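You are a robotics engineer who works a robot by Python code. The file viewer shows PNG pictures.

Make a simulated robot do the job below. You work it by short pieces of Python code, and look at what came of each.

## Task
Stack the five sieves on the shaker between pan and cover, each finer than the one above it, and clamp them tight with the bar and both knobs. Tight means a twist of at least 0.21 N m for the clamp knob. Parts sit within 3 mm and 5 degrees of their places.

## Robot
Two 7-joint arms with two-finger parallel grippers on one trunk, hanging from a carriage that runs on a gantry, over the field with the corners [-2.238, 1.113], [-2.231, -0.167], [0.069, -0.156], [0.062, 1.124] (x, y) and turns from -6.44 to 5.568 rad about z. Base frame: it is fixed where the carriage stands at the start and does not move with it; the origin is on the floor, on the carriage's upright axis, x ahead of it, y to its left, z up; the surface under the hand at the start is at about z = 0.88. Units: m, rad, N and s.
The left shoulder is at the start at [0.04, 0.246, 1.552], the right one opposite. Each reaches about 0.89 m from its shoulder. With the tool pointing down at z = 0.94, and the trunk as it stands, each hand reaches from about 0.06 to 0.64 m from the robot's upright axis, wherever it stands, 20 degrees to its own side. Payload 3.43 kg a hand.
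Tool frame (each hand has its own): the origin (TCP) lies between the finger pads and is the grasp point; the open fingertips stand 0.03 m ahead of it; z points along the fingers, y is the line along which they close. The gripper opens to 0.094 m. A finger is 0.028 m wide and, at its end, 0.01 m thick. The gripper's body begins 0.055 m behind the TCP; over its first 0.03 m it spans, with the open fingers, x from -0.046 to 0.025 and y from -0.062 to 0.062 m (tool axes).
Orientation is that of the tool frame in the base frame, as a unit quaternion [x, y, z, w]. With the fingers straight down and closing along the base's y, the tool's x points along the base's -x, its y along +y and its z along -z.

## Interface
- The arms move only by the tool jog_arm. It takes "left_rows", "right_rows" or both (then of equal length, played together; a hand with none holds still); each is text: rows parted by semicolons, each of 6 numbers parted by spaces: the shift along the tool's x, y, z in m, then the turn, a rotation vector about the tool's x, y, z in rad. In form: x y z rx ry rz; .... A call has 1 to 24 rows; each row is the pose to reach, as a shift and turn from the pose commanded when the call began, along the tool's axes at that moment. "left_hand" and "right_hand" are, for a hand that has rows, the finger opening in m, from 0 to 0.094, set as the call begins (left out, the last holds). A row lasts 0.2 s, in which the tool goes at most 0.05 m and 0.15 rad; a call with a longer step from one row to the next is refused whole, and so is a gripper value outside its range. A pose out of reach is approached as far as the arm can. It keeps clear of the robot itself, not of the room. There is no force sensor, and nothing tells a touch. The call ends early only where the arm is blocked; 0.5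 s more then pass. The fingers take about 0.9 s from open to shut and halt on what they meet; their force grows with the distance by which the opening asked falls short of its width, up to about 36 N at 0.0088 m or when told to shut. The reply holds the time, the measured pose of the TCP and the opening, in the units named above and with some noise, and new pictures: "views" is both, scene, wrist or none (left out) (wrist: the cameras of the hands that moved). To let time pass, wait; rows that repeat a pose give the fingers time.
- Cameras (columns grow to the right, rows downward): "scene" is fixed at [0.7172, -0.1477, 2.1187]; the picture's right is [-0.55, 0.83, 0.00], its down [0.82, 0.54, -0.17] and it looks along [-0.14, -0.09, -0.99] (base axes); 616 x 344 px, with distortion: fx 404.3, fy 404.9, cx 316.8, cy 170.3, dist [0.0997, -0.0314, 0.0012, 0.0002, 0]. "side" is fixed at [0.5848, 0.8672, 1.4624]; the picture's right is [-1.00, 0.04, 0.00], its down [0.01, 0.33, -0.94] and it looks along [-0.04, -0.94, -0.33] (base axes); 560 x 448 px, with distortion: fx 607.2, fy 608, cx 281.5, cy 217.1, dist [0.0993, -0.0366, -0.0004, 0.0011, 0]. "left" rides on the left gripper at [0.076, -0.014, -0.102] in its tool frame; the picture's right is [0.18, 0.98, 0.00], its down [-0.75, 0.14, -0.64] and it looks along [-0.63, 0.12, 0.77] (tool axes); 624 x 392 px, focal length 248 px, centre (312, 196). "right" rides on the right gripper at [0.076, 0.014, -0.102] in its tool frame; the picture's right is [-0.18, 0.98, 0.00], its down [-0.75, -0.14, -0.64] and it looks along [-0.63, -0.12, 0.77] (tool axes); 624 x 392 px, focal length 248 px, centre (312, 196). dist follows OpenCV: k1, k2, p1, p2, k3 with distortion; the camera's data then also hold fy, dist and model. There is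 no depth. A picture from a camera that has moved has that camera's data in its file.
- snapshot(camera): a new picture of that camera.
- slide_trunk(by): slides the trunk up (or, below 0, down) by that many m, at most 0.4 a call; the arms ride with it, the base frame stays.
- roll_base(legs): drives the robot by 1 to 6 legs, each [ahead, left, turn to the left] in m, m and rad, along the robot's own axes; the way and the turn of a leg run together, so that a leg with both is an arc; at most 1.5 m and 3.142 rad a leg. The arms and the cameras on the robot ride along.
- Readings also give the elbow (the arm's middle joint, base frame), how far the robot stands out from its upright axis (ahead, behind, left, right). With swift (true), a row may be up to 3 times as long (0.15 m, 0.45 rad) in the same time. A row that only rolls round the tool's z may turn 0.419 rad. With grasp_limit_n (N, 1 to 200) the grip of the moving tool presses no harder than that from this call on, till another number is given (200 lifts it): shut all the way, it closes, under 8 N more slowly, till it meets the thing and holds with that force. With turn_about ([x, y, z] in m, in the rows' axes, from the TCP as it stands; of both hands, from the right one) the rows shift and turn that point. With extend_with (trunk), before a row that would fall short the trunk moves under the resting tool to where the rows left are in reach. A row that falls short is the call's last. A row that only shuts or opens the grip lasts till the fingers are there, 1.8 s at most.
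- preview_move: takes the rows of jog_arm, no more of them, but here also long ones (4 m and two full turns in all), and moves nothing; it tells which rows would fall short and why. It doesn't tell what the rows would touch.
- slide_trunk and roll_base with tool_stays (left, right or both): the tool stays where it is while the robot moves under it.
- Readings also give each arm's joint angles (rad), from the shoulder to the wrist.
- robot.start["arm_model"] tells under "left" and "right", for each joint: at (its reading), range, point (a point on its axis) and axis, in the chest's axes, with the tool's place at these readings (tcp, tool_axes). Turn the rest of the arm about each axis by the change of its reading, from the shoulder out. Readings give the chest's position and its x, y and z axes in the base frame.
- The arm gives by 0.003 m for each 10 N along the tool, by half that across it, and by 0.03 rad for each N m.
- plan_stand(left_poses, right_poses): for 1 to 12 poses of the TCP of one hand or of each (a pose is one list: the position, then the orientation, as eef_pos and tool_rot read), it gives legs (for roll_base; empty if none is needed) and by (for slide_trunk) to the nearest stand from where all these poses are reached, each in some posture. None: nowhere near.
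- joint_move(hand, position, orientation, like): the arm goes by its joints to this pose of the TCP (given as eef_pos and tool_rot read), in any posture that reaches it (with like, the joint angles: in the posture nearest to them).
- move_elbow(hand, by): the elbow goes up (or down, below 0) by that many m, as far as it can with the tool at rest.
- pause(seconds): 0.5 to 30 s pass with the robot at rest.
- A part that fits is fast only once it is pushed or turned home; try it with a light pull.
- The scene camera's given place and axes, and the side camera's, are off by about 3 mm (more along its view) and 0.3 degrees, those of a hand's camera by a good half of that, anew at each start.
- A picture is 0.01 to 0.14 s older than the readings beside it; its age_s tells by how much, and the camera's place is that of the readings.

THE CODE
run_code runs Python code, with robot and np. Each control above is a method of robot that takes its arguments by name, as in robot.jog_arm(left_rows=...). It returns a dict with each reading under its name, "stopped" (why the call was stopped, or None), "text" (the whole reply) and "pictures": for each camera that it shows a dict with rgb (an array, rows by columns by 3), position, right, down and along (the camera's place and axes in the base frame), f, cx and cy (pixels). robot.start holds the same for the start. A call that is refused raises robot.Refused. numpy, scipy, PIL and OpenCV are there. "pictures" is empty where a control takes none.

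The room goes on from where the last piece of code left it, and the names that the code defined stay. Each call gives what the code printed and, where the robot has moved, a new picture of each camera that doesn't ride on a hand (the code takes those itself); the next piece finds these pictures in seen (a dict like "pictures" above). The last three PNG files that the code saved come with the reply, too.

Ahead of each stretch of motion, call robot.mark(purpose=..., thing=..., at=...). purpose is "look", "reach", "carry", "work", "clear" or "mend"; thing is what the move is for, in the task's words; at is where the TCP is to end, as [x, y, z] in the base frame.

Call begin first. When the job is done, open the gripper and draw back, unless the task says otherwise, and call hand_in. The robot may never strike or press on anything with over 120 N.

Request:
begin()

```text
The code runs in /workdir/runs/start0.
time_s: 0.0
left_eef_pos: [0.4263, 0.354, 1.2984]
left_tool_rot: [0.0, 1.0, 0.0, 0.0]
left_gripper_width: 0.094
left_joint angles: [-0.778, 2.231, 0.541, 2.035, -1.058, 0.253, 2.519]
left_elbow: [0.2147, 0.5014, 1.6894]
right_eef_pos: [0.3222, -0.4265, 1.2401]
right_tool_rot: [0.001, 1.0, 0.0, 0.0]
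right_gripper_width: 0.094
right_joint angles: [-0.428, 2.15, -0.124, 2.238, -0.785, 0.079, 2.363]
right_elbow: [0.1427, -0.53, 1.7028]
trunk travel left (down, up): [-0.705, 0.076]
robot x, y, heading: [-0.0001, 0.0011, 0.004]
stands out: [0.48, 0.094, 0.589, 0.616]
chest position: [0.0004, 0.0003, 1.5533]
chest axes: [[1.0, 0.0, 0.0], [0.0, 1.0, 0.0], [0.0, 0.0, 1.0]]
at 0 s; pictures: scene, side
```

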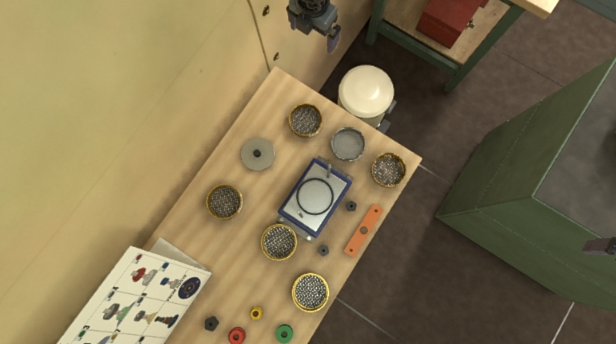

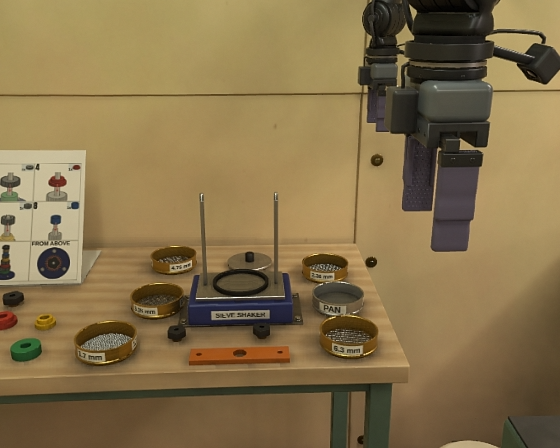

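```python
import numpy as np, cv2, json
from PIL import Image
s=robot.start
print(s.keys())
for k,v in s.items():
    if k not in('pictures','text'): print(k,v)
for c,p in s['pictures'].items():
    print(c,{k:(v if k!='rgb' else v.shape) for k,v in p.items()})
def up(img,box,sc,name):
    x0,y0,x1,y1=box
    im=cv2.resize(img[y0:y1,x0:x1],None,fx=sc,fy=sc,interpolation=cv2.INTER_CUBIC)
    Image.fromarray(im).save(name)
up(s['pictures']['scene']['rgb'],(180,80,440,344),4,'a.png')
up(s['pictures']['side']['rgb'],(50,170,410,400),4,'b.png')
print([m for m in dir(robot) if not m.startswith('_')])
```

```text
dict_keys(['stopped', 'text', 'time_s', 'left_eef_pos', 'left_tool_rot', 'left_gripper_width', 'left_joint angles', 'left_elbow', 'right_eef_pos', 'right_tool_rot', 'right_gripper_width', 'right_joint angles', 'right_elbow', 'trunk travel left (down, up)', 'robot x, y, heading', 'stands out', 'chest position', 'chest axes', 'pictures', 'arm_model'])
stopped None
time_s 0.0
left_eef_pos [0.4263, 0.354, 1.2984]
left_tool_rot [0.0, 1.0, 0.0, 0.0]
left_gripper_width 0.094
left_joint angles [-0.778, 2.231, 0.541, 2.035, -1.058, 0.253, 2.519]
left_elbow [0.2147, 0.5014, 1.6894]
right_eef_pos [0.3222, -0.4265, 1.2401]
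right_tool_rot [0.001, 1.0, 0.0, 0.0]
right_gripper_width 0.094
right_joint angles [-0.428, 2.15, -0.124, 2.238, -0.785, 0.079, 2.363]
right_elbow [0.1427, -0.53, 1.7028]
trunk travel left (down, up) [-0.705, 0.076]
robot x, y, heading [-0.0001, 0.0011, 0.004]
stands out [0.48, 0.094, 0.589, 0.616]
chest position [0.0004, 0.0003, 1.5533]
chest axes [[1.0, 0.0, 0.0], [0.0, 1.0, 0.0], [0.0, 0.0, 1.0]]
arm_model {'left': {'at': [-0.77859, 2.23036, 0.54053, 2.03523, -1.05819, 0.25237, 2.51868], 'range': [[-1.15192, 2.96706], [-0.40143, 2.56563], [-2.56563, 2.56563], [0.03491, 2.51327], [-1.46608, 1.46608], [-2.00713, 2.00713], [-3.00197, 3.00197]], 'point': [[0.04, 0.1732, 0.0], [0.04, 0.2462, 0.0], [0.0837, 0.3265, 0.0444], [0.2138, 0.504, 0.138], [0.4106, 0.3417, 0.0114], [0.4264, 0.3531, -0.0643], [0.4264, 0.3531, -0.1193]], 'axis': [[0.0, -1.0, 0.0], [0.7119, 0.0, -0.7023], [-0.4304, -0.7902, -0.4363], [-0.1095, 0.5254, -0.8438], [-0.7862, -0.5652, -0.25], [-0.5837, 0.8119, 0.0001], [-0.0002, -0.0003, 1.0]], 'slides': [False, False, False, False, False, False, False], 'tcp': [0.4265, 0.3532, -0.2543], 'tool_axes': [[-1.0, -0.0004, -0.0002], [-0.0004, 1.0, 0.0003], [0.0002, 0.0003, -1.0]]}, 'right': {'at': [-0.42761, 2.14955, -0.12357, 2.23664, -0.78522, 0.07906, 2.36335], 'range': [[-1.15192, 2.96706], [-0.40143, 2.56563], [-2.56563, 2.56563], [0.03491, 2.51327], [-1.46608, 1.46608], [-2.00713, 2.00713], [-3.00197, 3.00197]], 'point': [[0.04, -0.1732, 0.0], [0.04, -0.2462, 0.0], [0.0631, -0.3313, 0.0506], [0.1437, -0.5319, 0.1528], [0.3177, -0.4225, -0.0442], [0.3221, -0.4268, -0.1222], [0.3222, -0.4268, -0.1772]], 'axis': [[0.0, -1.0, 0.0], [-0.9099, 0.0, 0.4147], [0.2268, -0.8372, 0.4977], [0.4568, 0.5427, 0.7048], [0.7097, -0.7, 0.0791], [0.7022, 0.712, 0.0001], [0.0001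, 0.0, -1.0]], 'slides': [False, False, False, False, False, False, False], 'tcp': [0.3222, -0.4268, -0.3122], 'tool_axes': [[-1.0, 0.0003, -0.0001], [0.0003, 1.0, 0.0], [0.0001, 0.0, -1.0]]}}
scene {'position': array([ 0.7172, -0.1477,  2.1187]), 'right': array([-0.5503,  0.835 ,  0.    ]), 'down': array([ 0.8227,  0.5422, -0.1706]), 'along': array([-0.1425, -0.0939, -0.9853]), 'f': 404.3, 'cx': 316.8, 'cy': 170.3, 'fy': 404.9, 'dist': array([ 0.0997, -0.0314,  0.0012,  0.0002,  0.    ]), 'model': 'radial', 'age_s': 0.042, 'rgb': (344, 616, 3)}
right {'position': array([ 0.246 , -0.4126,  1.3426]), 'right': array([0.1828, 0.9832, 0.0011]), 'down': array([ 0.754 , -0.1409,  0.6416]), 'along': array([ 0.631 , -0.1164, -0.767 ]), 'f': 248.2, 'cx': 312.0, 'cy': 196.0, 'age_s': 0.034, 'rgb': (392, 624, 3)}
left {'position': array([0.3493, 0.3392, 1.3993]), 'right': array([-1.850e-01,  9.827e-01,  8.000e-04]), 'down': array([0.7536, 0.1413, 0.6419]), 'along': array([ 0.6307,  0.1193, -0.7668]), 'f': 248.2, 'cx': 312.0, 'cy': 196.0, 'age_s': 0.03, 'rgb': (392, 624, 3)}
side {'position': array([0.5848, 0.8672, 1.4624]), 'right': array([-0.9991,  0.0414,  0.    ]), 'down': array([ 0.0137,  0.3317, -0.9433]), 'along': array([-0.0391, -0.9425, -0.332 ]), 'f': 607.2, 'cx': 281.5, 'cy': 217.1, 'fy': 608.0, 'dist': array([ 0.0993, -0.0366, -0.0004,  0.0011,  0.    ]), 'model': 'radial', 'age_s': 0.025, 'rgb': (448, 560, 3)}
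['Refused', 'start']
at 0 s; pictures: a.png, b.png
```

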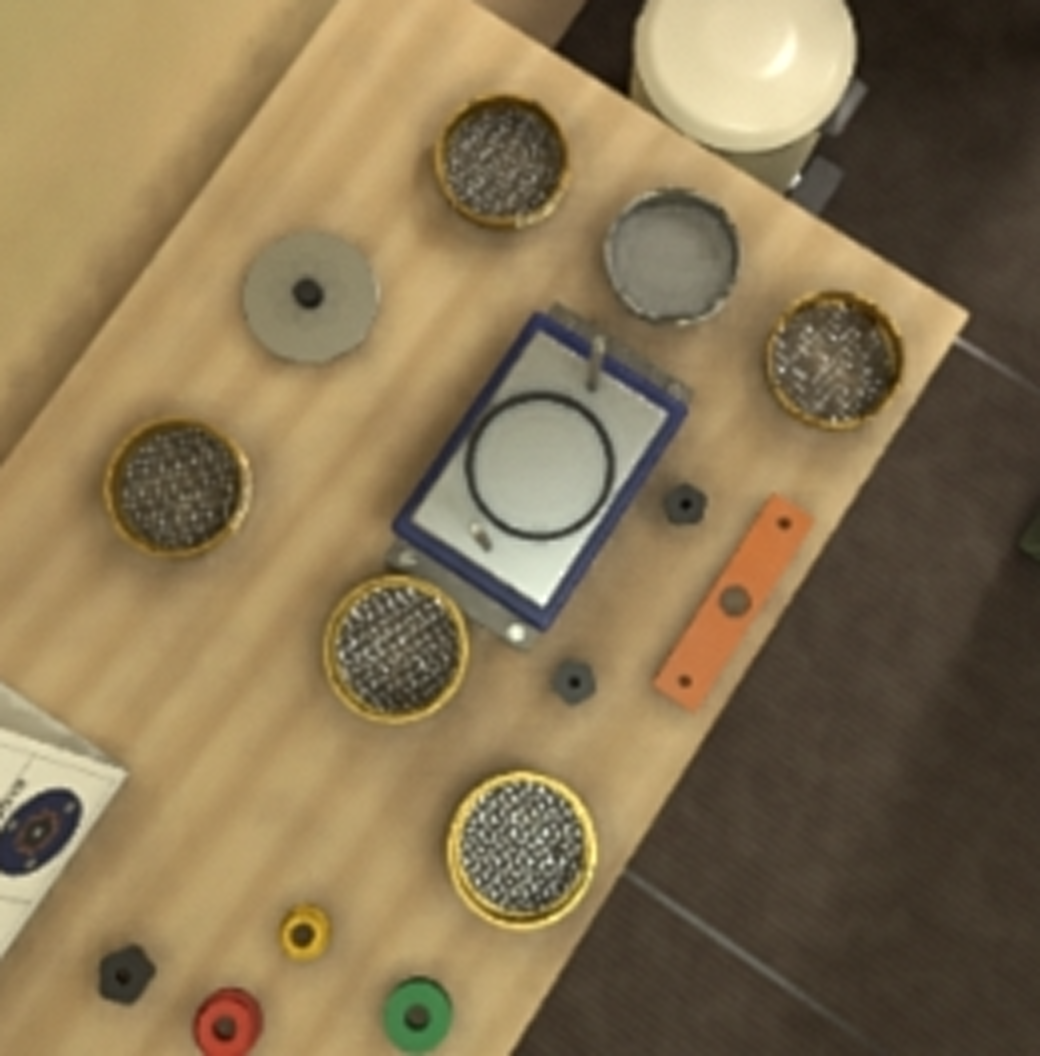

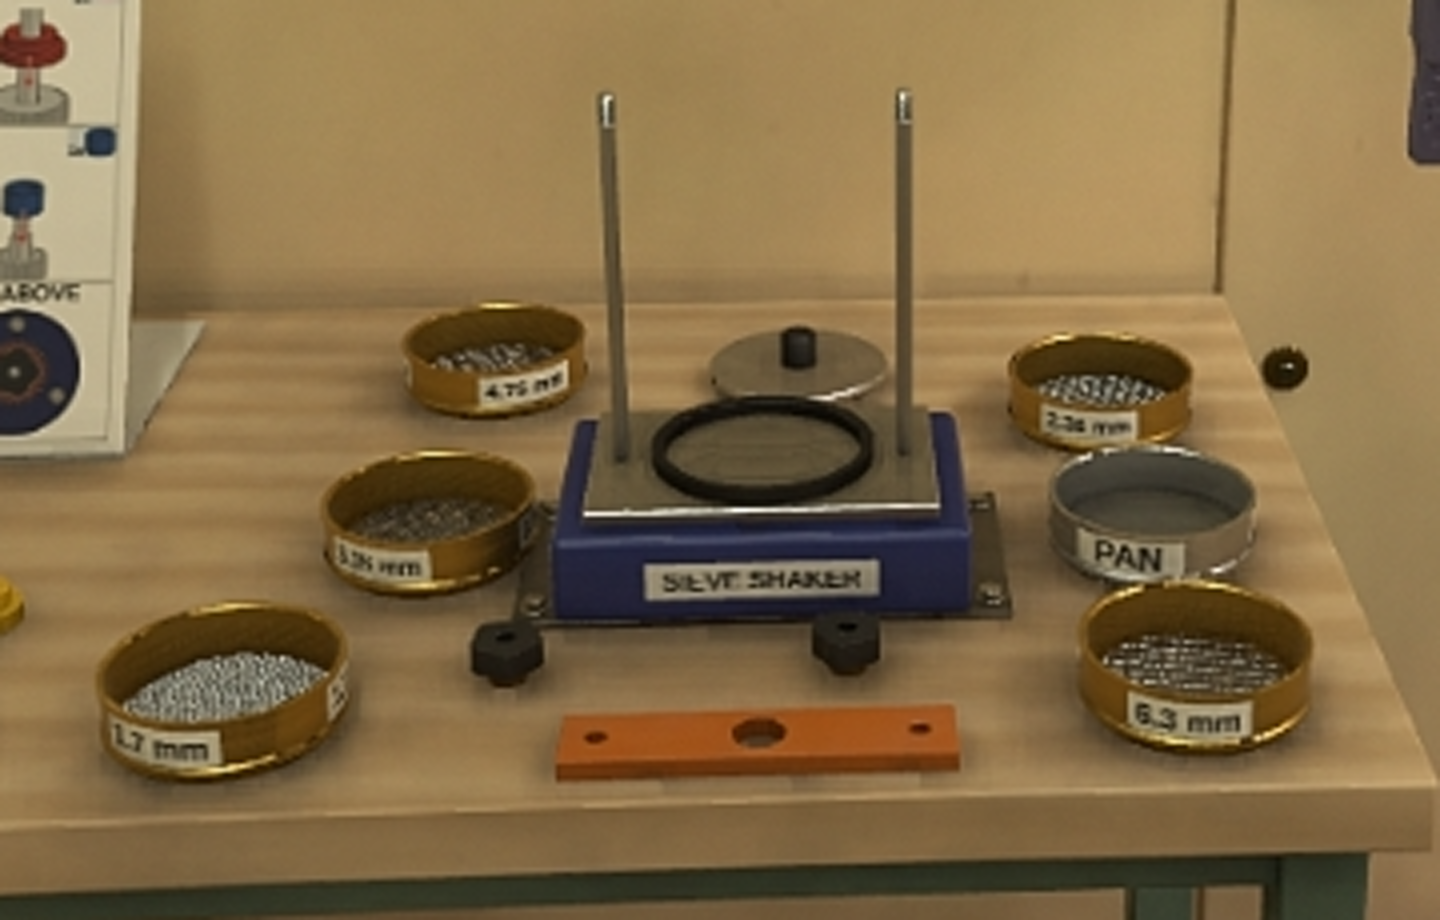

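```python
def snap(c):
    r=robot.snapshot(camera=c)
    return r['pictures'][c]
def avg(c,n=8):
    ps=[snap(c) for i in range(n)]
    p=dict(ps[-1]); p['rgb']=np.mean([q['rgb'].astype(float) for q in ps],0).round().astype(np.uint8)
    for k in('position','right','down','along'): p[k]=np.mean([q[k] for q in ps],0)
    return p
SC=avg('scene',10); SD=avg('side',10)
L0=avg('left',2); R0=avg('right',2)
Image.fromarray(np.vstack([L0['rgb'],R0['rgb']])).resize((1248,1568),Image.BICUBIC).save('c.png')
up(SC['rgb'],(180,80,440,344),5,'a.png')
up(SD['rgb'],(50,170,410,400),4,'b.png')
r=robot.snapshot(camera='side'); print(r['text'])
```

```text
taken
at 0 s; pictures: c.png, a.png, b.png
```

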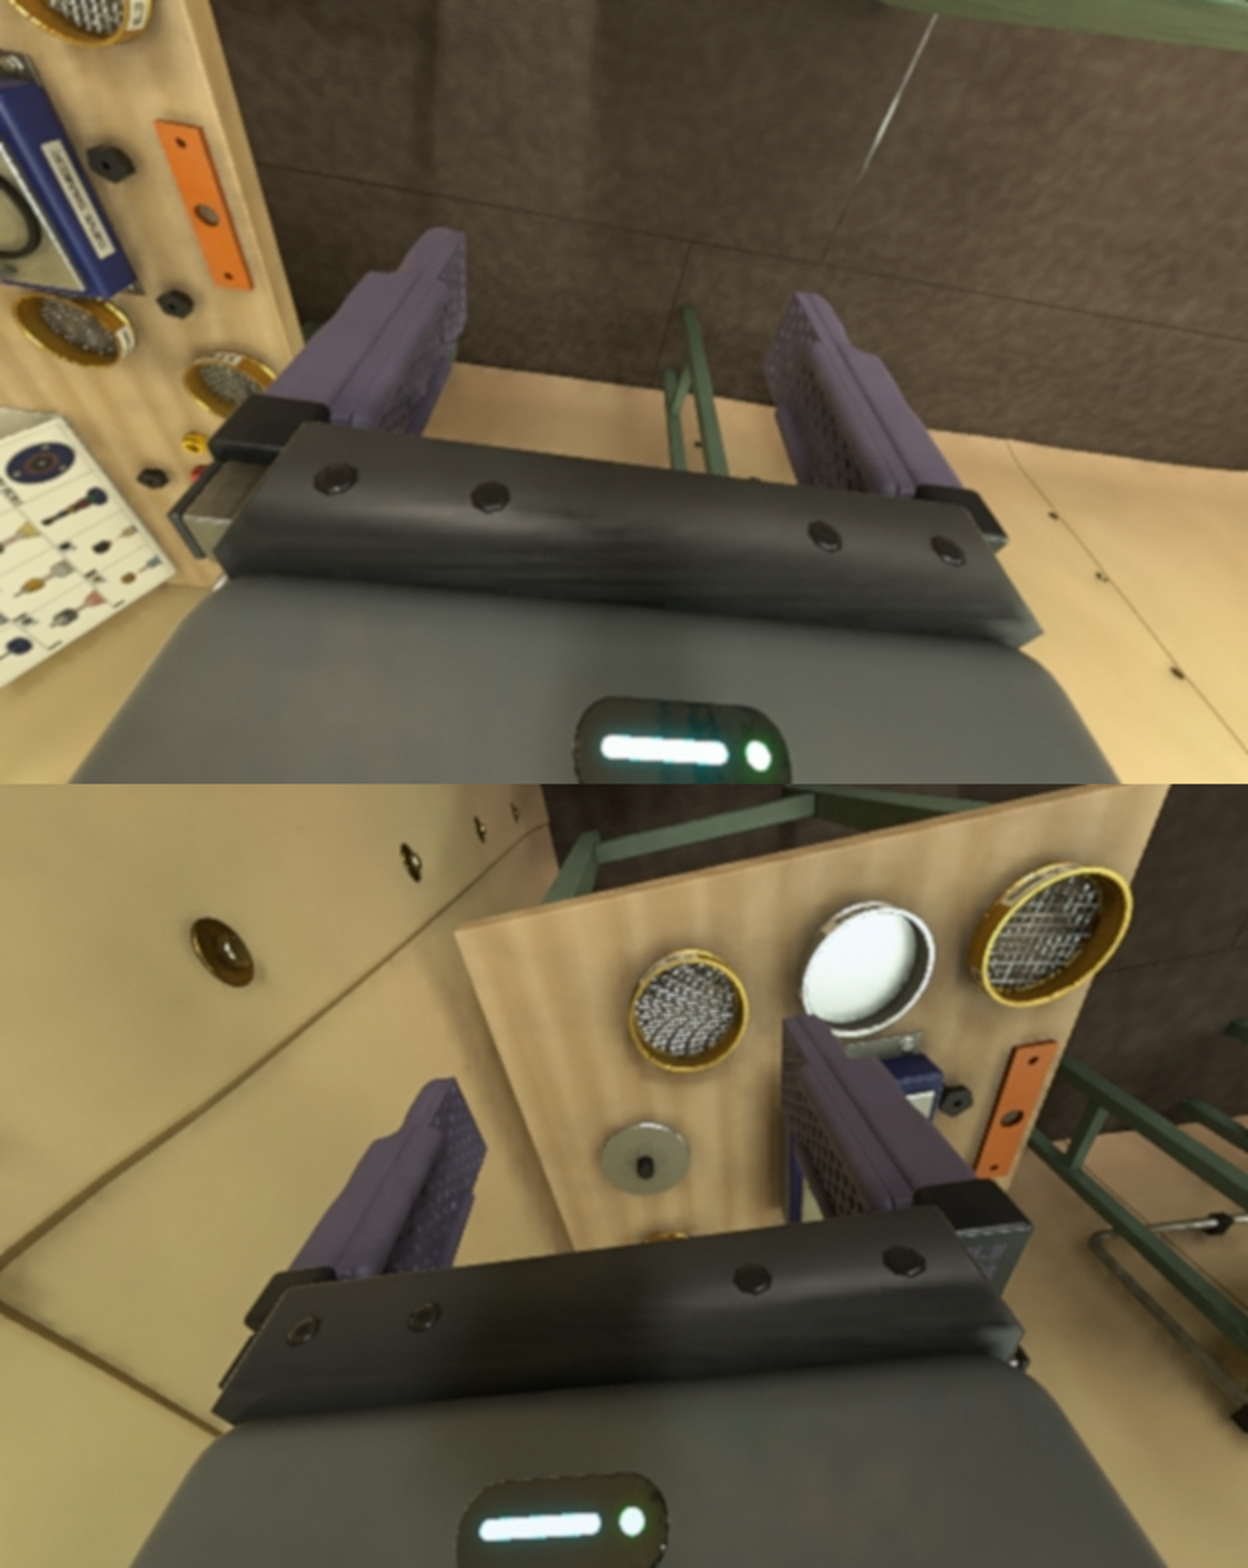

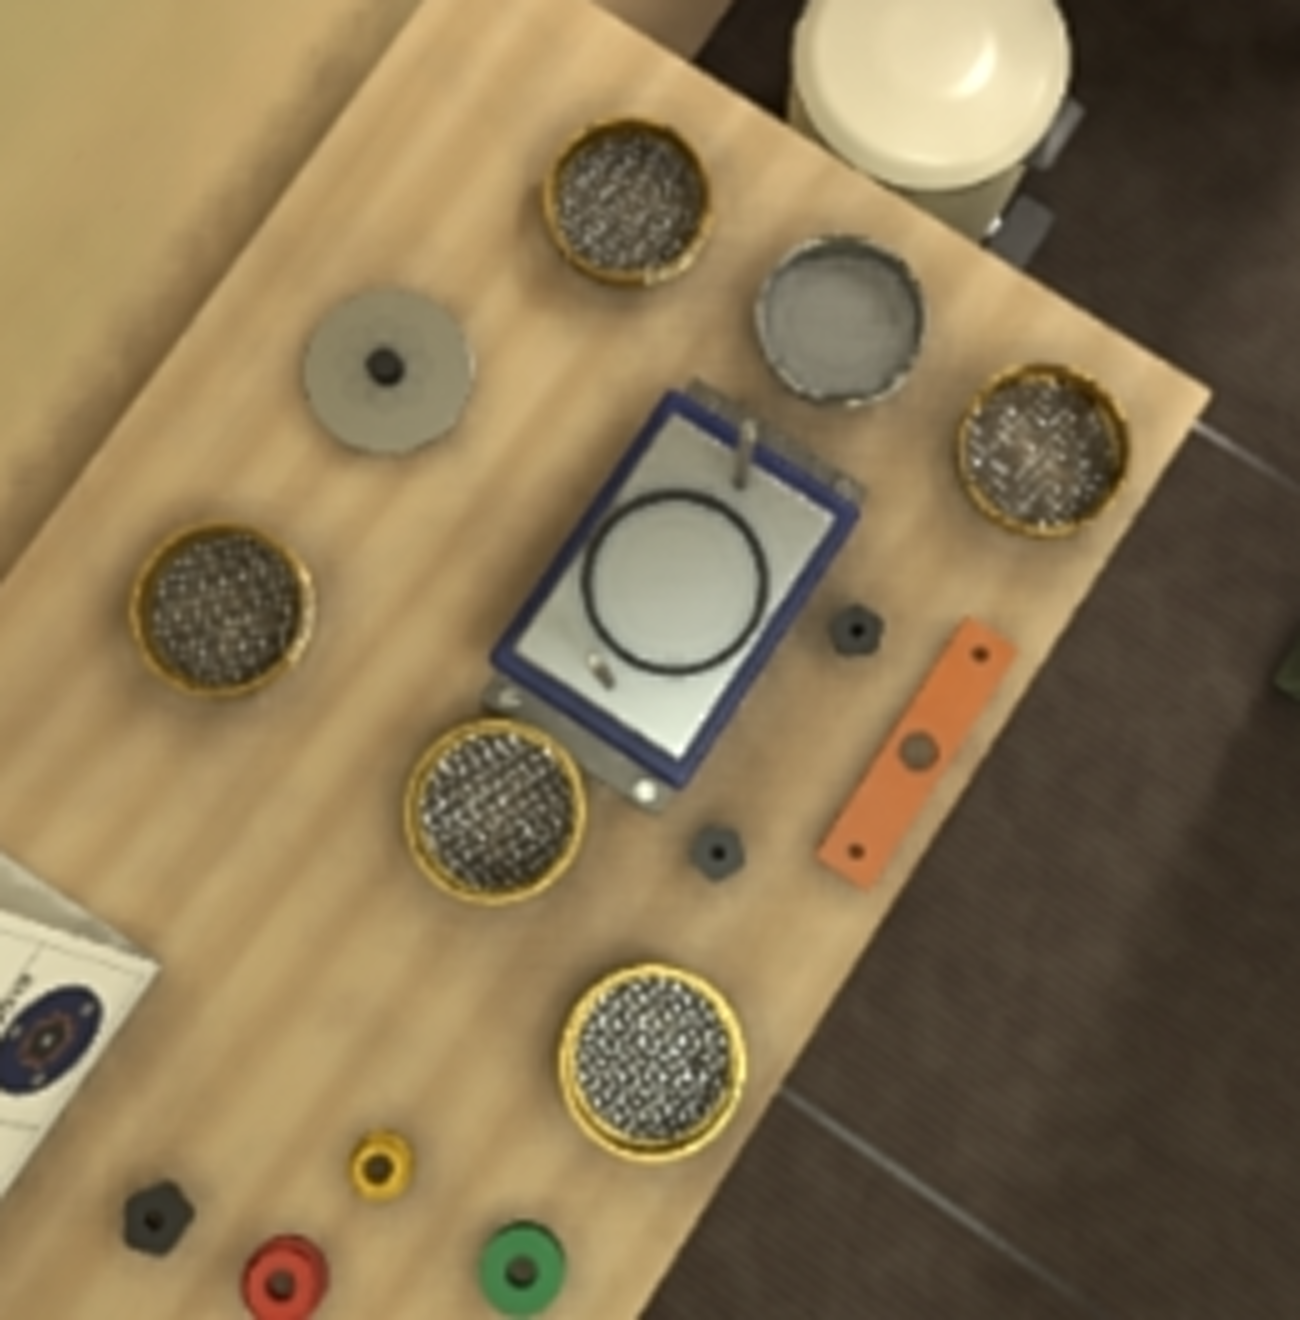

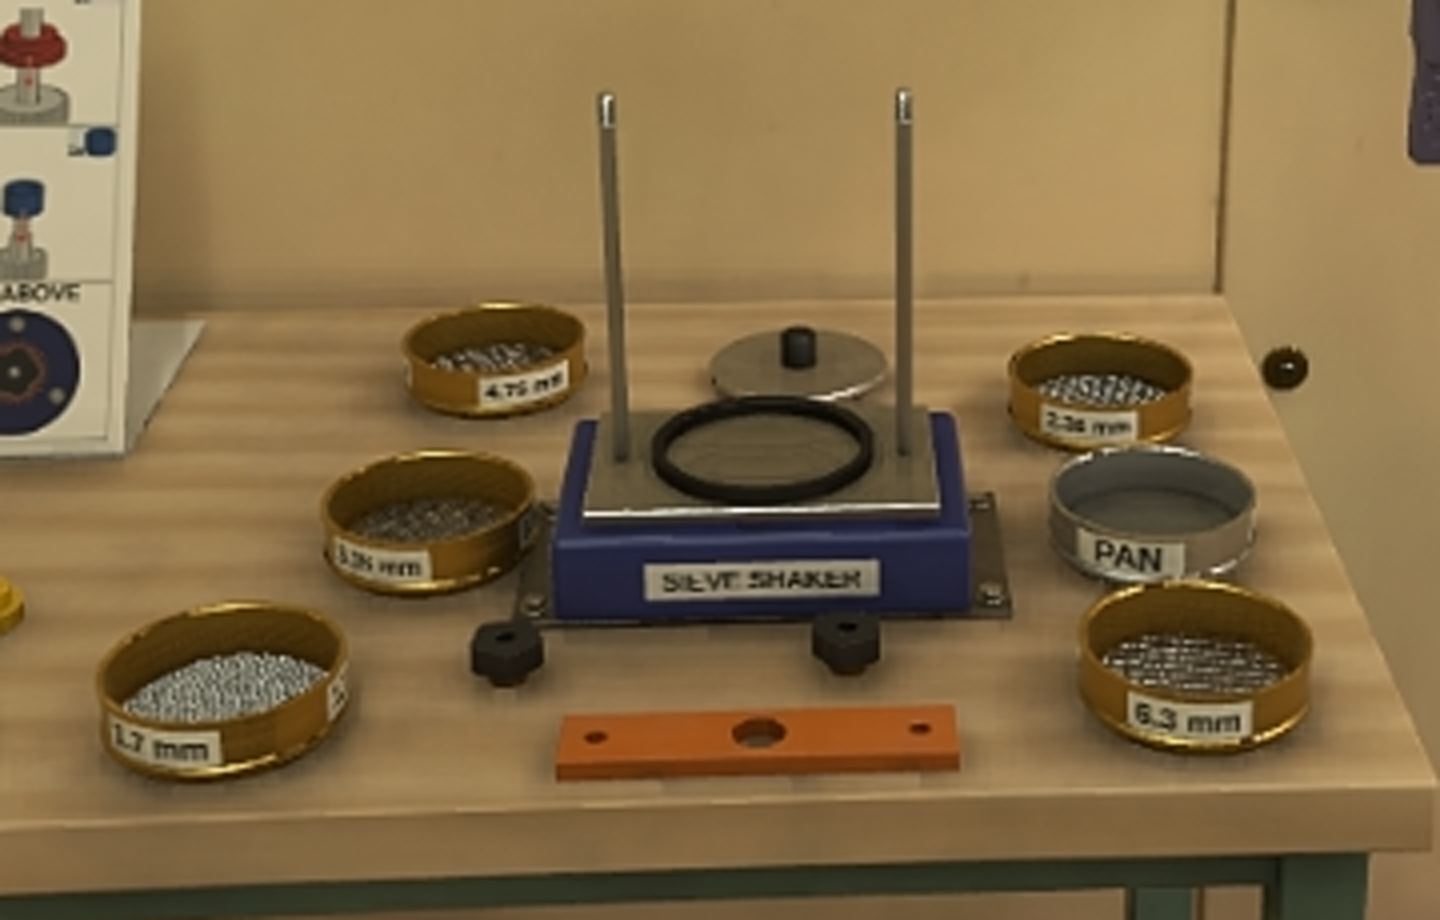

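```python
from scipy.spatial.transform import Rotation as Rot
from scipy.optimize import least_squares
def camR(p): return np.array([p['right'],p['down'],p['along']],float)
def proj(p,X):
    X=np.atleast_2d(np.array(X,float)); c=(X-p['position'])@camR(p).T
    x=c[:,0]/c[:,2]; y=c[:,1]/c[:,2]
    if 'dist' in p:
        k1,k2,p1,p2,k3=p['dist']; r2=x*x+y*y; g=1+k1*r2+k2*r2**2+k3*r2**3
        x,y=x*g+2*p1*x*y+p2*(r2+2*x*x), y*g+p1*(r2+2*y*y)+2*p2*x*y
    return np.stack([p['f']*x+p['cx'],p.get('fy',p['f'])*y+p['cy']],1)
def ray(p,uv):
    K=np.array([[p['f'],0,p['cx']],[0,p.get('fy',p['f']),p['cy']],[0,0,1]])
    n=cv2.undistortPoints(np.array([[uv]],float),K,np.array(p.get('dist',np.zeros(5)),float))[0,0]
    d=np.array([n[0],n[1],1])@camR(p); return d/np.linalg.norm(d)
def atz(p,uv,z):
    d=ray(p,uv); return p['position']+d*(z-p['position'][2])/d[2]
def tri(*obs):
    A=np.zeros((3,3));b=np.zeros(3)
    for p,uv in obs:
        d=ray(p,uv);M=np.eye(3)-np.outer(d,d);A+=M;b+=M@p['position']
    X=np.linalg.solve(A,b)
    return X,[np.round(proj(p,X)[0]-uv,2) for p,uv in obs]
np.set_printoptions(precision=4,suppress=True,linewidth=150)
a=lambda x,y:np.array([180+(x+.5)/5-.5,80+(y+.5)/5-.5])
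b=lambda x,y:np.array([50+(x+.5)/4-.5,170+(y+.5)/4-.5])
pts={'barH1':((980,654),(920,728)),'barH2':((856,851),(596,737)),'barC':((917,751),(759,731)),
'knob1':((857,631),(846,627)),'knob2':((718,852),(507,636)),'coverknob':((384,367),(798,333)),
'rodA_top':((749,425),(904,92)),'rodB_top':((596,662),(606,95)),'rodA_bot':((741,484),(904,452)),'rodB_bot':((608,683),(621,459)),
'ring':((675,582),(763,447)),'tablecorner':((1211,393),(1436,782)),
's6.3':((1043,450),(1196,637)),'pan':((839,319),(1153,489)),'s2.36':((626,199),(1100,370)),'s4.75':((220,607),(493,339)),'s3.35':((494,811),(428,496)),'s1.7':((652,1064),(222,659)),
'plate_c1':((838,516),(940,506)),'plate_c2':((679,759),(584,513))}
for k,(u,v) in pts.items(): print(k,*tri((SC,a(*u)),(SD,b(*v))))
```

```text
barH1 [ 0.5475 -0.0491  0.8941] [array([-0.43,  0.74]), array([ 1.55, -0.25])]
barH2 [ 0.6864 -0.0489  0.8935] [array([-0.39,  0.83]), array([ 1.66, -0.18])]
barC [ 0.617  -0.0499  0.8938] [array([-0.38,  0.73]), array([ 1.49, -0.2 ])]
knob1 [ 0.5782 -0.1183  0.9046] [array([-0.49,  0.86]), array([ 1.67, -0.25])]
knob2 [ 0.7319 -0.1169  0.9046] [array([-0.4 ,  0.86]), array([ 1.62, -0.13])]
coverknob [ 0.6027 -0.4451  0.9133] [array([-0.55,  0.92]), array([ 1.44, -0.2 ])]
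rodA_top [ 0.5476 -0.2237  1.1275] [array([-0.63,  1.02]), array([ 1.62, -0.29])]
rodB_top [ 0.6868 -0.2218  1.128 ] [array([-0.51,  0.97]), array([ 1.49, -0.11])]
rodA_bot [ 0.5479 -0.2226  0.9421] [array([-0.58,  0.97]), array([ 1.73, -0.29])]
rodB_bot [ 0.6872 -0.2232  0.9407] [array([-0.49,  0.95]), array([ 1.65, -0.16])]
ring [ 0.6175 -0.2228  0.946 ] [array([-0.52,  0.93]), array([ 1.62, -0.21])]
tablecorner [ 0.3312 -0.0153  0.8849] [array([-0.55,  0.69]), array([ 1.62, -0.39])]
s6.3 [ 0.4245 -0.0841  0.9155] [array([-0.27,  0.38]), array([ 0.83, -0.17])]
pan [ 0.4242 -0.2302  0.9157] [array([-0.33,  0.48]), array([ 0.92, -0.19])]
s2.36 [ 0.4335 -0.3808  0.915 ] [array([-0.49,  0.74]), array([ 1.24, -0.26])]
s4.75 [ 0.777  -0.4421  0.9138] [array([-0.77,  1.46]), array([ 2.18, -0.13])]
s3.35 [ 0.7847 -0.2391  0.9149] [array([-0.49,  1.05]), array([ 1.77, -0.1 ])]
s1.7 [ 0.8501 -0.0844  0.9155] [array([-0.32,  0.84]), array([ 1.56, -0.05])]
plate_c1 [ 0.5325 -0.1647  0.9416] [array([-0.63,  1.03]), array([ 1.92, -0.33])]
plate_c2 [ 0.7003 -0.1651  0.9411] [array([-0.41,  0.84]), array([ 1.5 , -0.14])]
at 0 s; pictures: none, as the robot has not moved
```

```python
up(SD['rgb'],(340,0,560,270),4,'a.png')
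up(SC['rgb'],(0,0,616,344),2.5,'b.png')
up(SD['rgb'],(160,180,310,375),7,'c.png')
for uv in [(275,68),(146,247),(421,158)]: print(atz(SC,uv,0.883))
print(atz(SD,b(1222,294),0.883),atz(SD,b(200,312),0.883))
# wall bolt
print(tri((SD,b(1285,367)),(R0,(222/2,(952-784)/2))))
print(tri((SD,(377,160)),(SC,(266,10))),tri((SD,b(1285,367)),(SC,(277,56))))
```

```text
[ 0.3336 -0.5618  0.883 ]
[ 1.0067 -0.56    0.883 ]
[ 0.3285 -0.0172  0.883 ]
[ 0.3367 -0.5697  0.883 ] [ 0.9801 -0.5671  0.883 ]
(array([ 0.2813, -0.8717,  0.7277]), [array([-15.11,  -8.22]), array([ -1.03, -25.5 ])])
(array([ 0.2808, -0.6039,  1.0931]), [array([ 1.82, -0.61]), array([-0.97,  1.49])]) (array([ 0.2814, -0.6011,  0.8196]), [array([ 2.35, -0.63]), array([-1.03,  1.58])])
at 0 s; pictures: a.png, b.png, c.png
```

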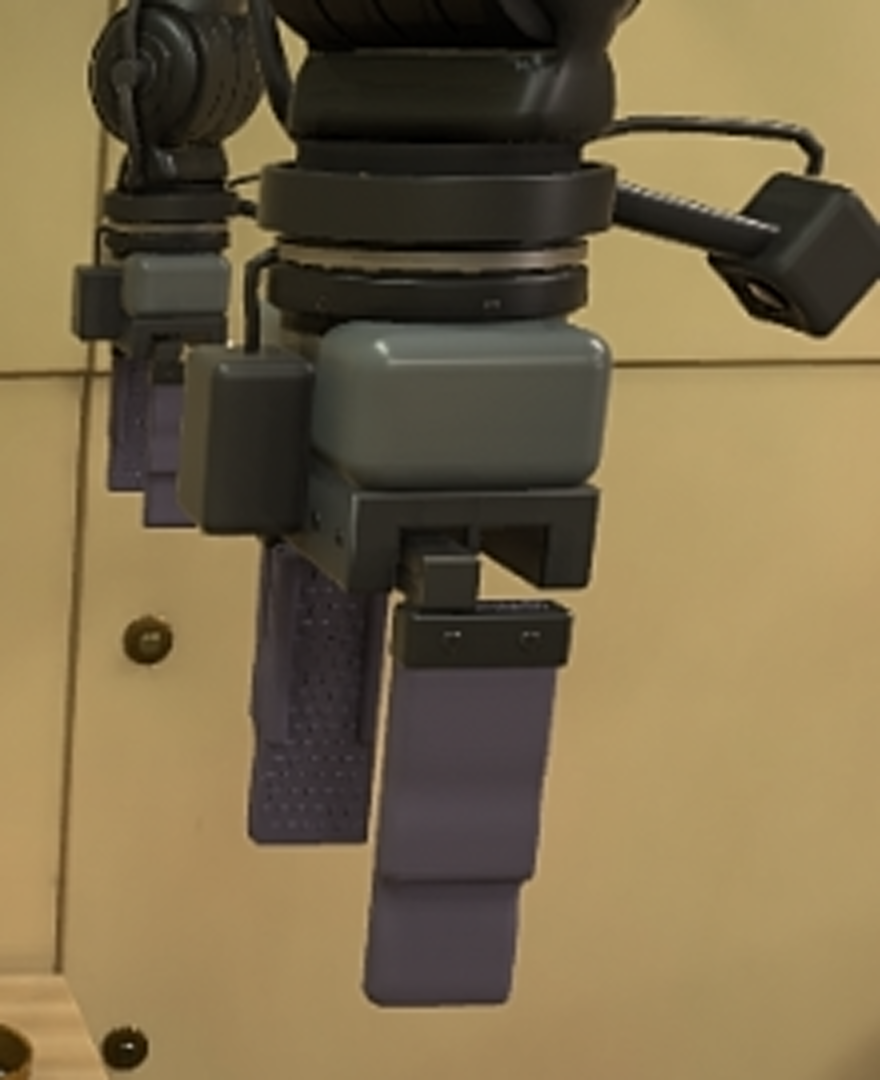

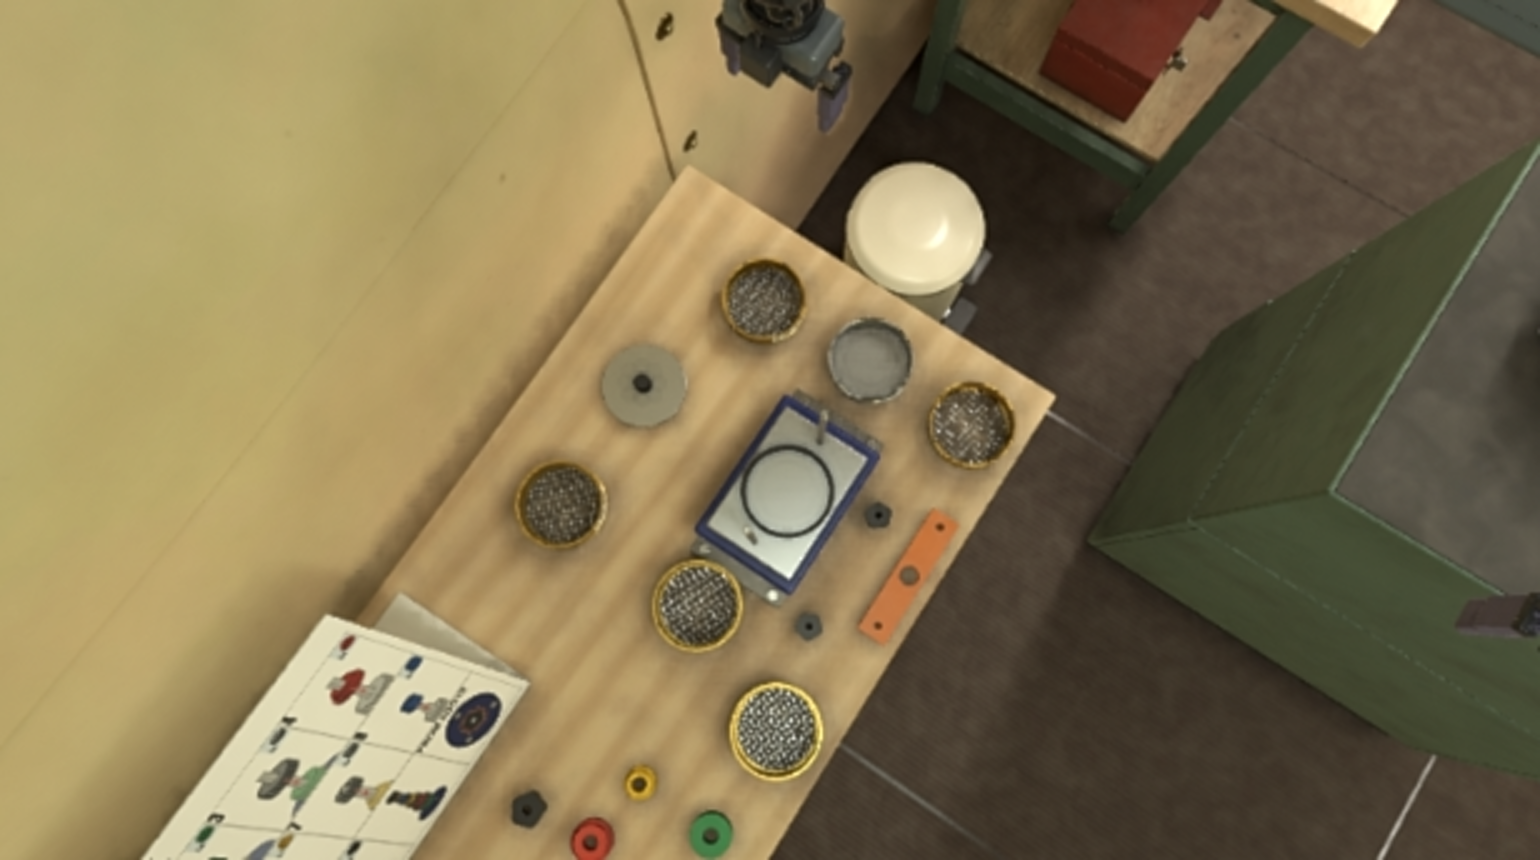

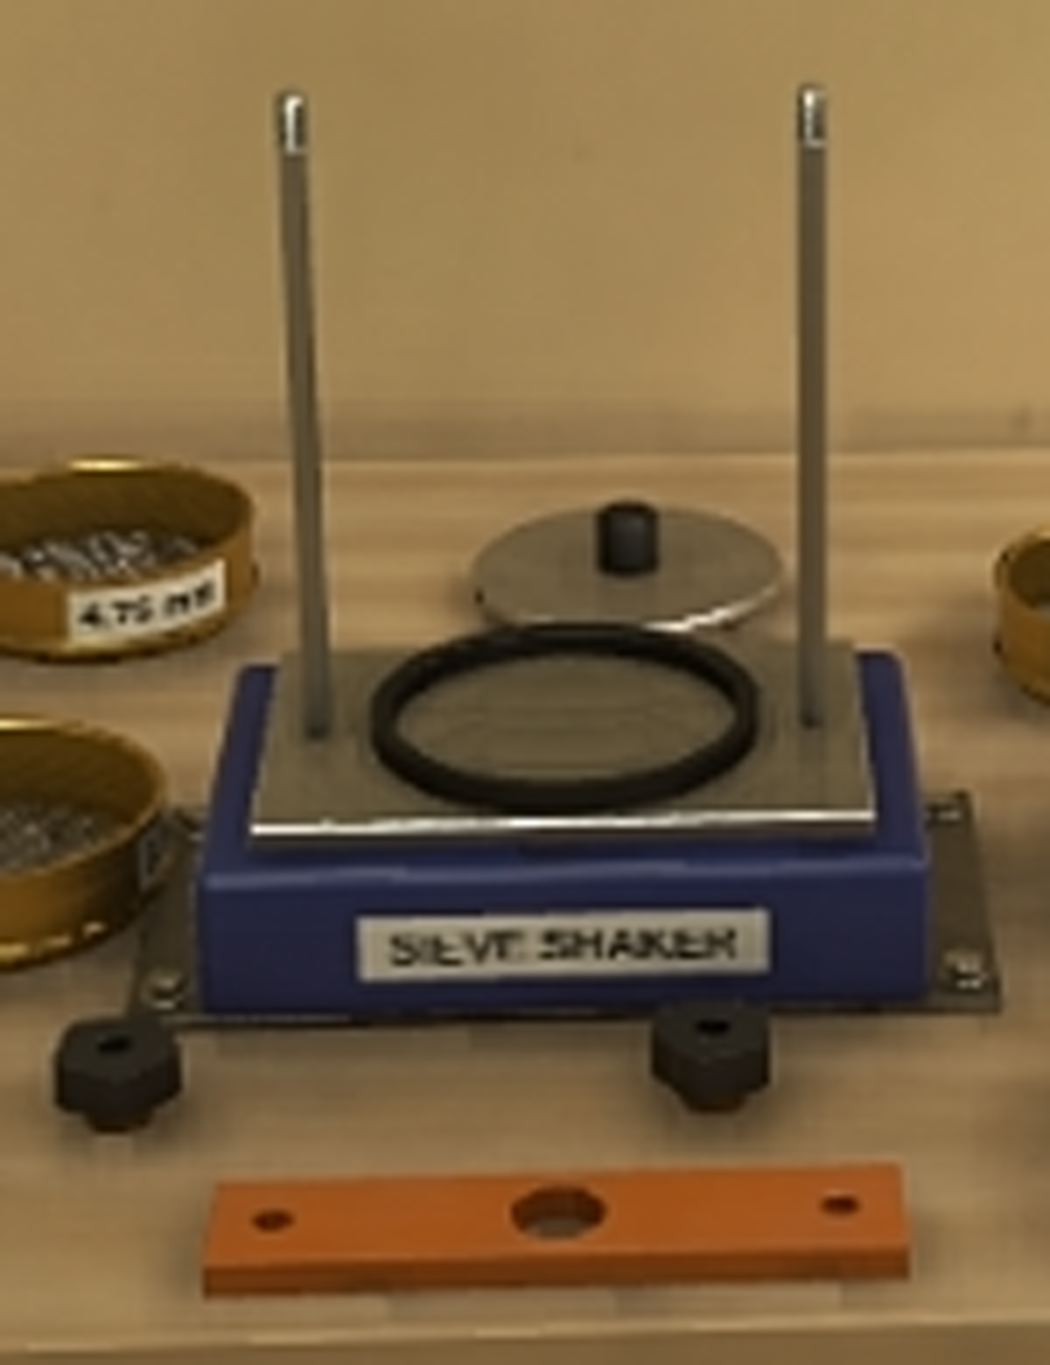

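```python
AM=robot.start['arm_model']
def fk(hand,q,full=False):
    m=AM[hand]; R=np.eye(3); t=np.zeros(3); pts=[]
    for i in range(7):
        ax=np.array(m['axis'][i]); ax=ax/np.linalg.norm(ax); p=np.array(m['point'][i])
        pts.append(R@p+t)
        Ri=Rot.from_rotvec(ax*(q[i]-m['at'][i])).as_matrix()
        t=R@(p-Ri@p)+t; R=R@Ri
    P=R@np.array(m['tcp'])+t; O=R@np.array(m['tool_axes']).T
    return (P,O,pts) if full else (P,O)
def Rz(a): return Rot.from_rotvec([0,0,a]).as_matrix()
def Rdown(yaw): return Rz(yaw)@np.diag([-1.,1,-1])
def ik(hand,P,O,stand,q0,w=0.02):
    x,y,h,z=stand; Pc=Rz(-h)@(np.array(P)-[x,y,z]); Oc=Rz(-h)@O
    rg=np.array(AM[hand]['range']); mid=rg.mean(1); half=(rg[:,1]-rg[:,0])/2
    def f(q):
        p,o=fk(hand,q); u=(q-mid)/half
        return np.r_[(p-Pc)*10,Rot.from_matrix(o@Oc.T).as_rotvec()*2,w*u[:6]**3]
    r=least_squares(f,np.clip(q0,rg[:,0]+1e-3,rg[:,1]-1e-3),bounds=(rg[:,0],rg[:,1]))
    p,o,pts=fk(hand,r.x,True)
    return r.x,np.linalg.norm(p-Pc),Rz(h)@pts[3]+[x,y,z]
T={'pan':(0.424,-0.18,0.925),'s1.7':(0.85,-0.035,0.925),'s2.36':(0.434,-0.33,0.925),'s3.35':(0.785,-0.19,0.925),'s4.75':(0.777,-0.39,0.925),'s6.3':(0.424,-0.035,0.925),'cover':(0.603,-0.445,0.925),'bar':(0.617,-0.05,0.912),'stack':(0.626,-0.172,0.98),'over':(0.626,-0.172,1.2),'overpan':(0.424,-0.18,1.15),'over6.3':(0.424,-0.035,1.15),'rodA':(0.548,-0.223,1.16),'rodB':(0.687,-0.223,1.16)}
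q0=np.array(AM['left']['at'])
for st in [(0.065,-0.05,-1.3,1.45),(0.065,-0.03,-1.45,1.45),(0.065,-0.03,-1.3,1.40)]:
    print(st)
    for k,P in T.items():
        q=q0.copy(); q[6]=-2
        q,e,el=ik('left',P,Rdown(0),st,q); print(' ',k,q.round(2),round(e,4),el.round(2))
```

```text
(0.065, -0.05, -1.3, 1.45)
  pan [-1.15  1.94  0.01  2.27 -0.3  -0.41 -2.85] 0.0646 [ 0.65 -0.06  1.47]
  s1.7 [-1.15  1.9  -0.45  1.29  0.09  0.35 -3.  ] 0.0329 [ 0.65 -0.03  1.46]
  s2.36 [-1.15  2.57  0.12  2.07 -0.22 -0.11 -2.3 ] 0.0839 [ 0.56 -0.24  1.54]
  s3.35 [-1.15  2.   -0.12  1.47 -0.21  0.22 -3.  ] 0.0377 [ 0.65 -0.07  1.48]
  s4.75 [-1.15  2.28 -0.02  1.46 -0.18  0.23 -2.74] 0.1059 [ 0.62 -0.16  1.51]
  s6.3 [ 1.15  1.35 -2.57  2.27 -0.3  -0.78 -3.  ] 0.0041 [ 0.65 -0.    1.39]
  cover [-1.15  2.57  0.04  1.68 -0.16  0.14 -2.41] 0.1009 [ 0.56 -0.24  1.54]
  bar [-1.15  1.96 -0.37  1.9  -0.04 -0.18 -3.  ] 0.0087 [ 0.65 -0.05  1.47]
  stack [-0.84  1.86 -0.13  1.93 -0.57 -0.11 -3.  ] 0.0 [ 0.65 -0.02  1.49]
  over [ 0.27  2.12 -0.65  2.24 -0.98  0.22 -2.93] 0.0 [0.6  0.08 1.61]
  overpan [-1.15  1.8   0.9   2.51 -1.35 -0.03 -2.29] 0.0274 [ 0.65 -0.03  1.47]
  over6.3 [ 1.66  2.12 -2.    2.51 -1.47 -0.02 -3.  ] 0.0656 [0.56 0.2  1.42]
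  rodA [-0.2   2.03 -0.19  2.34 -0.97  0.06 -2.62] 0.0 [0.62 0.   1.59]
  rodB [-0.18  2.06 -0.38  1.94 -0.88  0.26 -3.  ] 0.0 [0.62 0.01 1.59]
(0.065, -0.03, -1.45, 1.45)
  pan [-1.15  1.64  0.02  2.26 -0.38 -0.51 -2.95] 0.044 [ 0.65 -0.03  1.43]
  s1.7 [-1.15  1.74 -0.53  1.2   0.15  0.4  -3.  ] 0.0175 [ 0.65 -0.05  1.44]
  s2.36 [-1.15  2.57  0.01  2.07 -0.16 -0.12 -2.2 ] 0.0704 [ 0.53 -0.29  1.54]
  s3.35 [-1.15  1.87 -0.19  1.39 -0.19  0.27 -3.  ] 0.0176 [ 0.65 -0.1   1.46]
  s4.75 [-1.15  2.09 -0.02  1.4  -0.23  0.24 -2.8 ] 0.0833 [ 0.63 -0.17  1.49]
  s6.3 [ 1.05  1.41 -2.57  2.27 -0.16 -0.78 -3.  ] 0.0047 [ 0.65 -0.05  1.39]
  cover [-1.15  2.41 -0.01  1.66 -0.18  0.14 -2.43] 0.0827 [ 0.57 -0.25  1.52]
  bar [-1.15  1.88 -0.53  1.89  0.12 -0.19 -3.  ] 0.0016 [ 0.65 -0.09  1.46]
  stack [-0.32  1.81 -0.74  1.96 -0.49 -0.11 -3.  ] 0.0 [ 0.65 -0.04  1.5 ]
  over [ 0.55  2.21 -0.99  2.27 -0.99  0.21 -2.96] 0.0 [0.59 0.07 1.61]
  overpan [-0.62  1.55  0.39  2.51 -1.47 -0.04 -2.34] 0.0343 [ 0.65 -0.03  1.44]
  over6.3 [ 1.61  2.29 -1.98  2.51 -1.47 -0.02 -3.  ] 0.0677 [0.56 0.19 1.43]
  rodA [ 0.19  2.05 -0.64  2.38 -0.95  0.05 -2.64] 0.0 [ 0.62 -0.    1.59]
  rodB [ 0.14  2.1  -0.78  1.98 -0.82  0.26 -3.  ] 0.0 [ 0.62 -0.    1.6 ]
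(0.065, -0.03, -1.3, 1.4)
  pan [-1.15  2.48  0.01  2.31 -0.22 -0.35 -2.37] 0.0329 [ 0.58 -0.2   1.48]
  s1.7 [-1.15  1.97 -0.47  1.25  0.1   0.47 -3.  ] 0.0037 [ 0.65 -0.03  1.42]
  s2.36 [-1.15  2.57  0.23  2.04 -0.34 -0.08 -2.26] 0.0442 [ 0.56 -0.22  1.49]
  s3.35 [-1.15  2.06 -0.07  1.4  -0.3   0.34 -3.  ] 0.0077 [ 0.64 -0.07  1.44]
  s4.75 [-1.15  2.37 -0.02  1.39 -0.19  0.33 -2.67] 0.076 [ 0.6  -0.16  1.47]
  s6.3 [ 0.7   1.56 -1.91  2.41 -0.55 -0.78 -3.  ] 0.0015 [0.64 0.07 1.37]
  cover [-1.15  2.57  0.11  1.61 -0.24  0.22 -2.42] 0.0663 [ 0.56 -0.22  1.49]
  bar [-0.93  2.05 -0.55  2.01 -0.03 -0.16 -3.  ] 0.0 [ 0.64 -0.05  1.46]
  stack [-0.48  1.8  -0.26  1.99 -0.8  -0.09 -3.  ] 0.0 [0.65 0.03 1.45]
  over [ 0.25  2.19 -0.5   2.22 -1.05  0.36 -2.9 ] 0.0 [0.58 0.09 1.59]
  overpan [-1.08  1.84  1.07  2.51 -1.47  0.18 -2.23] 0.0277 [ 0.65 -0.02  1.44]
  over6.3 [ 1.41  2.05 -1.57  2.51 -1.47  0.28 -2.96] 0.0745 [0.58 0.2  1.42]
  rodA [-0.14  2.11 -0.1   2.33 -1.02  0.21 -2.58] 0.0 [0.61 0.02 1.56]
  rodB [-0.14  2.11 -0.29  1.92 -0.97  0.36 -2.99] 0.0 [0.61 0.03 1.56]
at 0 s; pictures: none, as the robot has not moved
```

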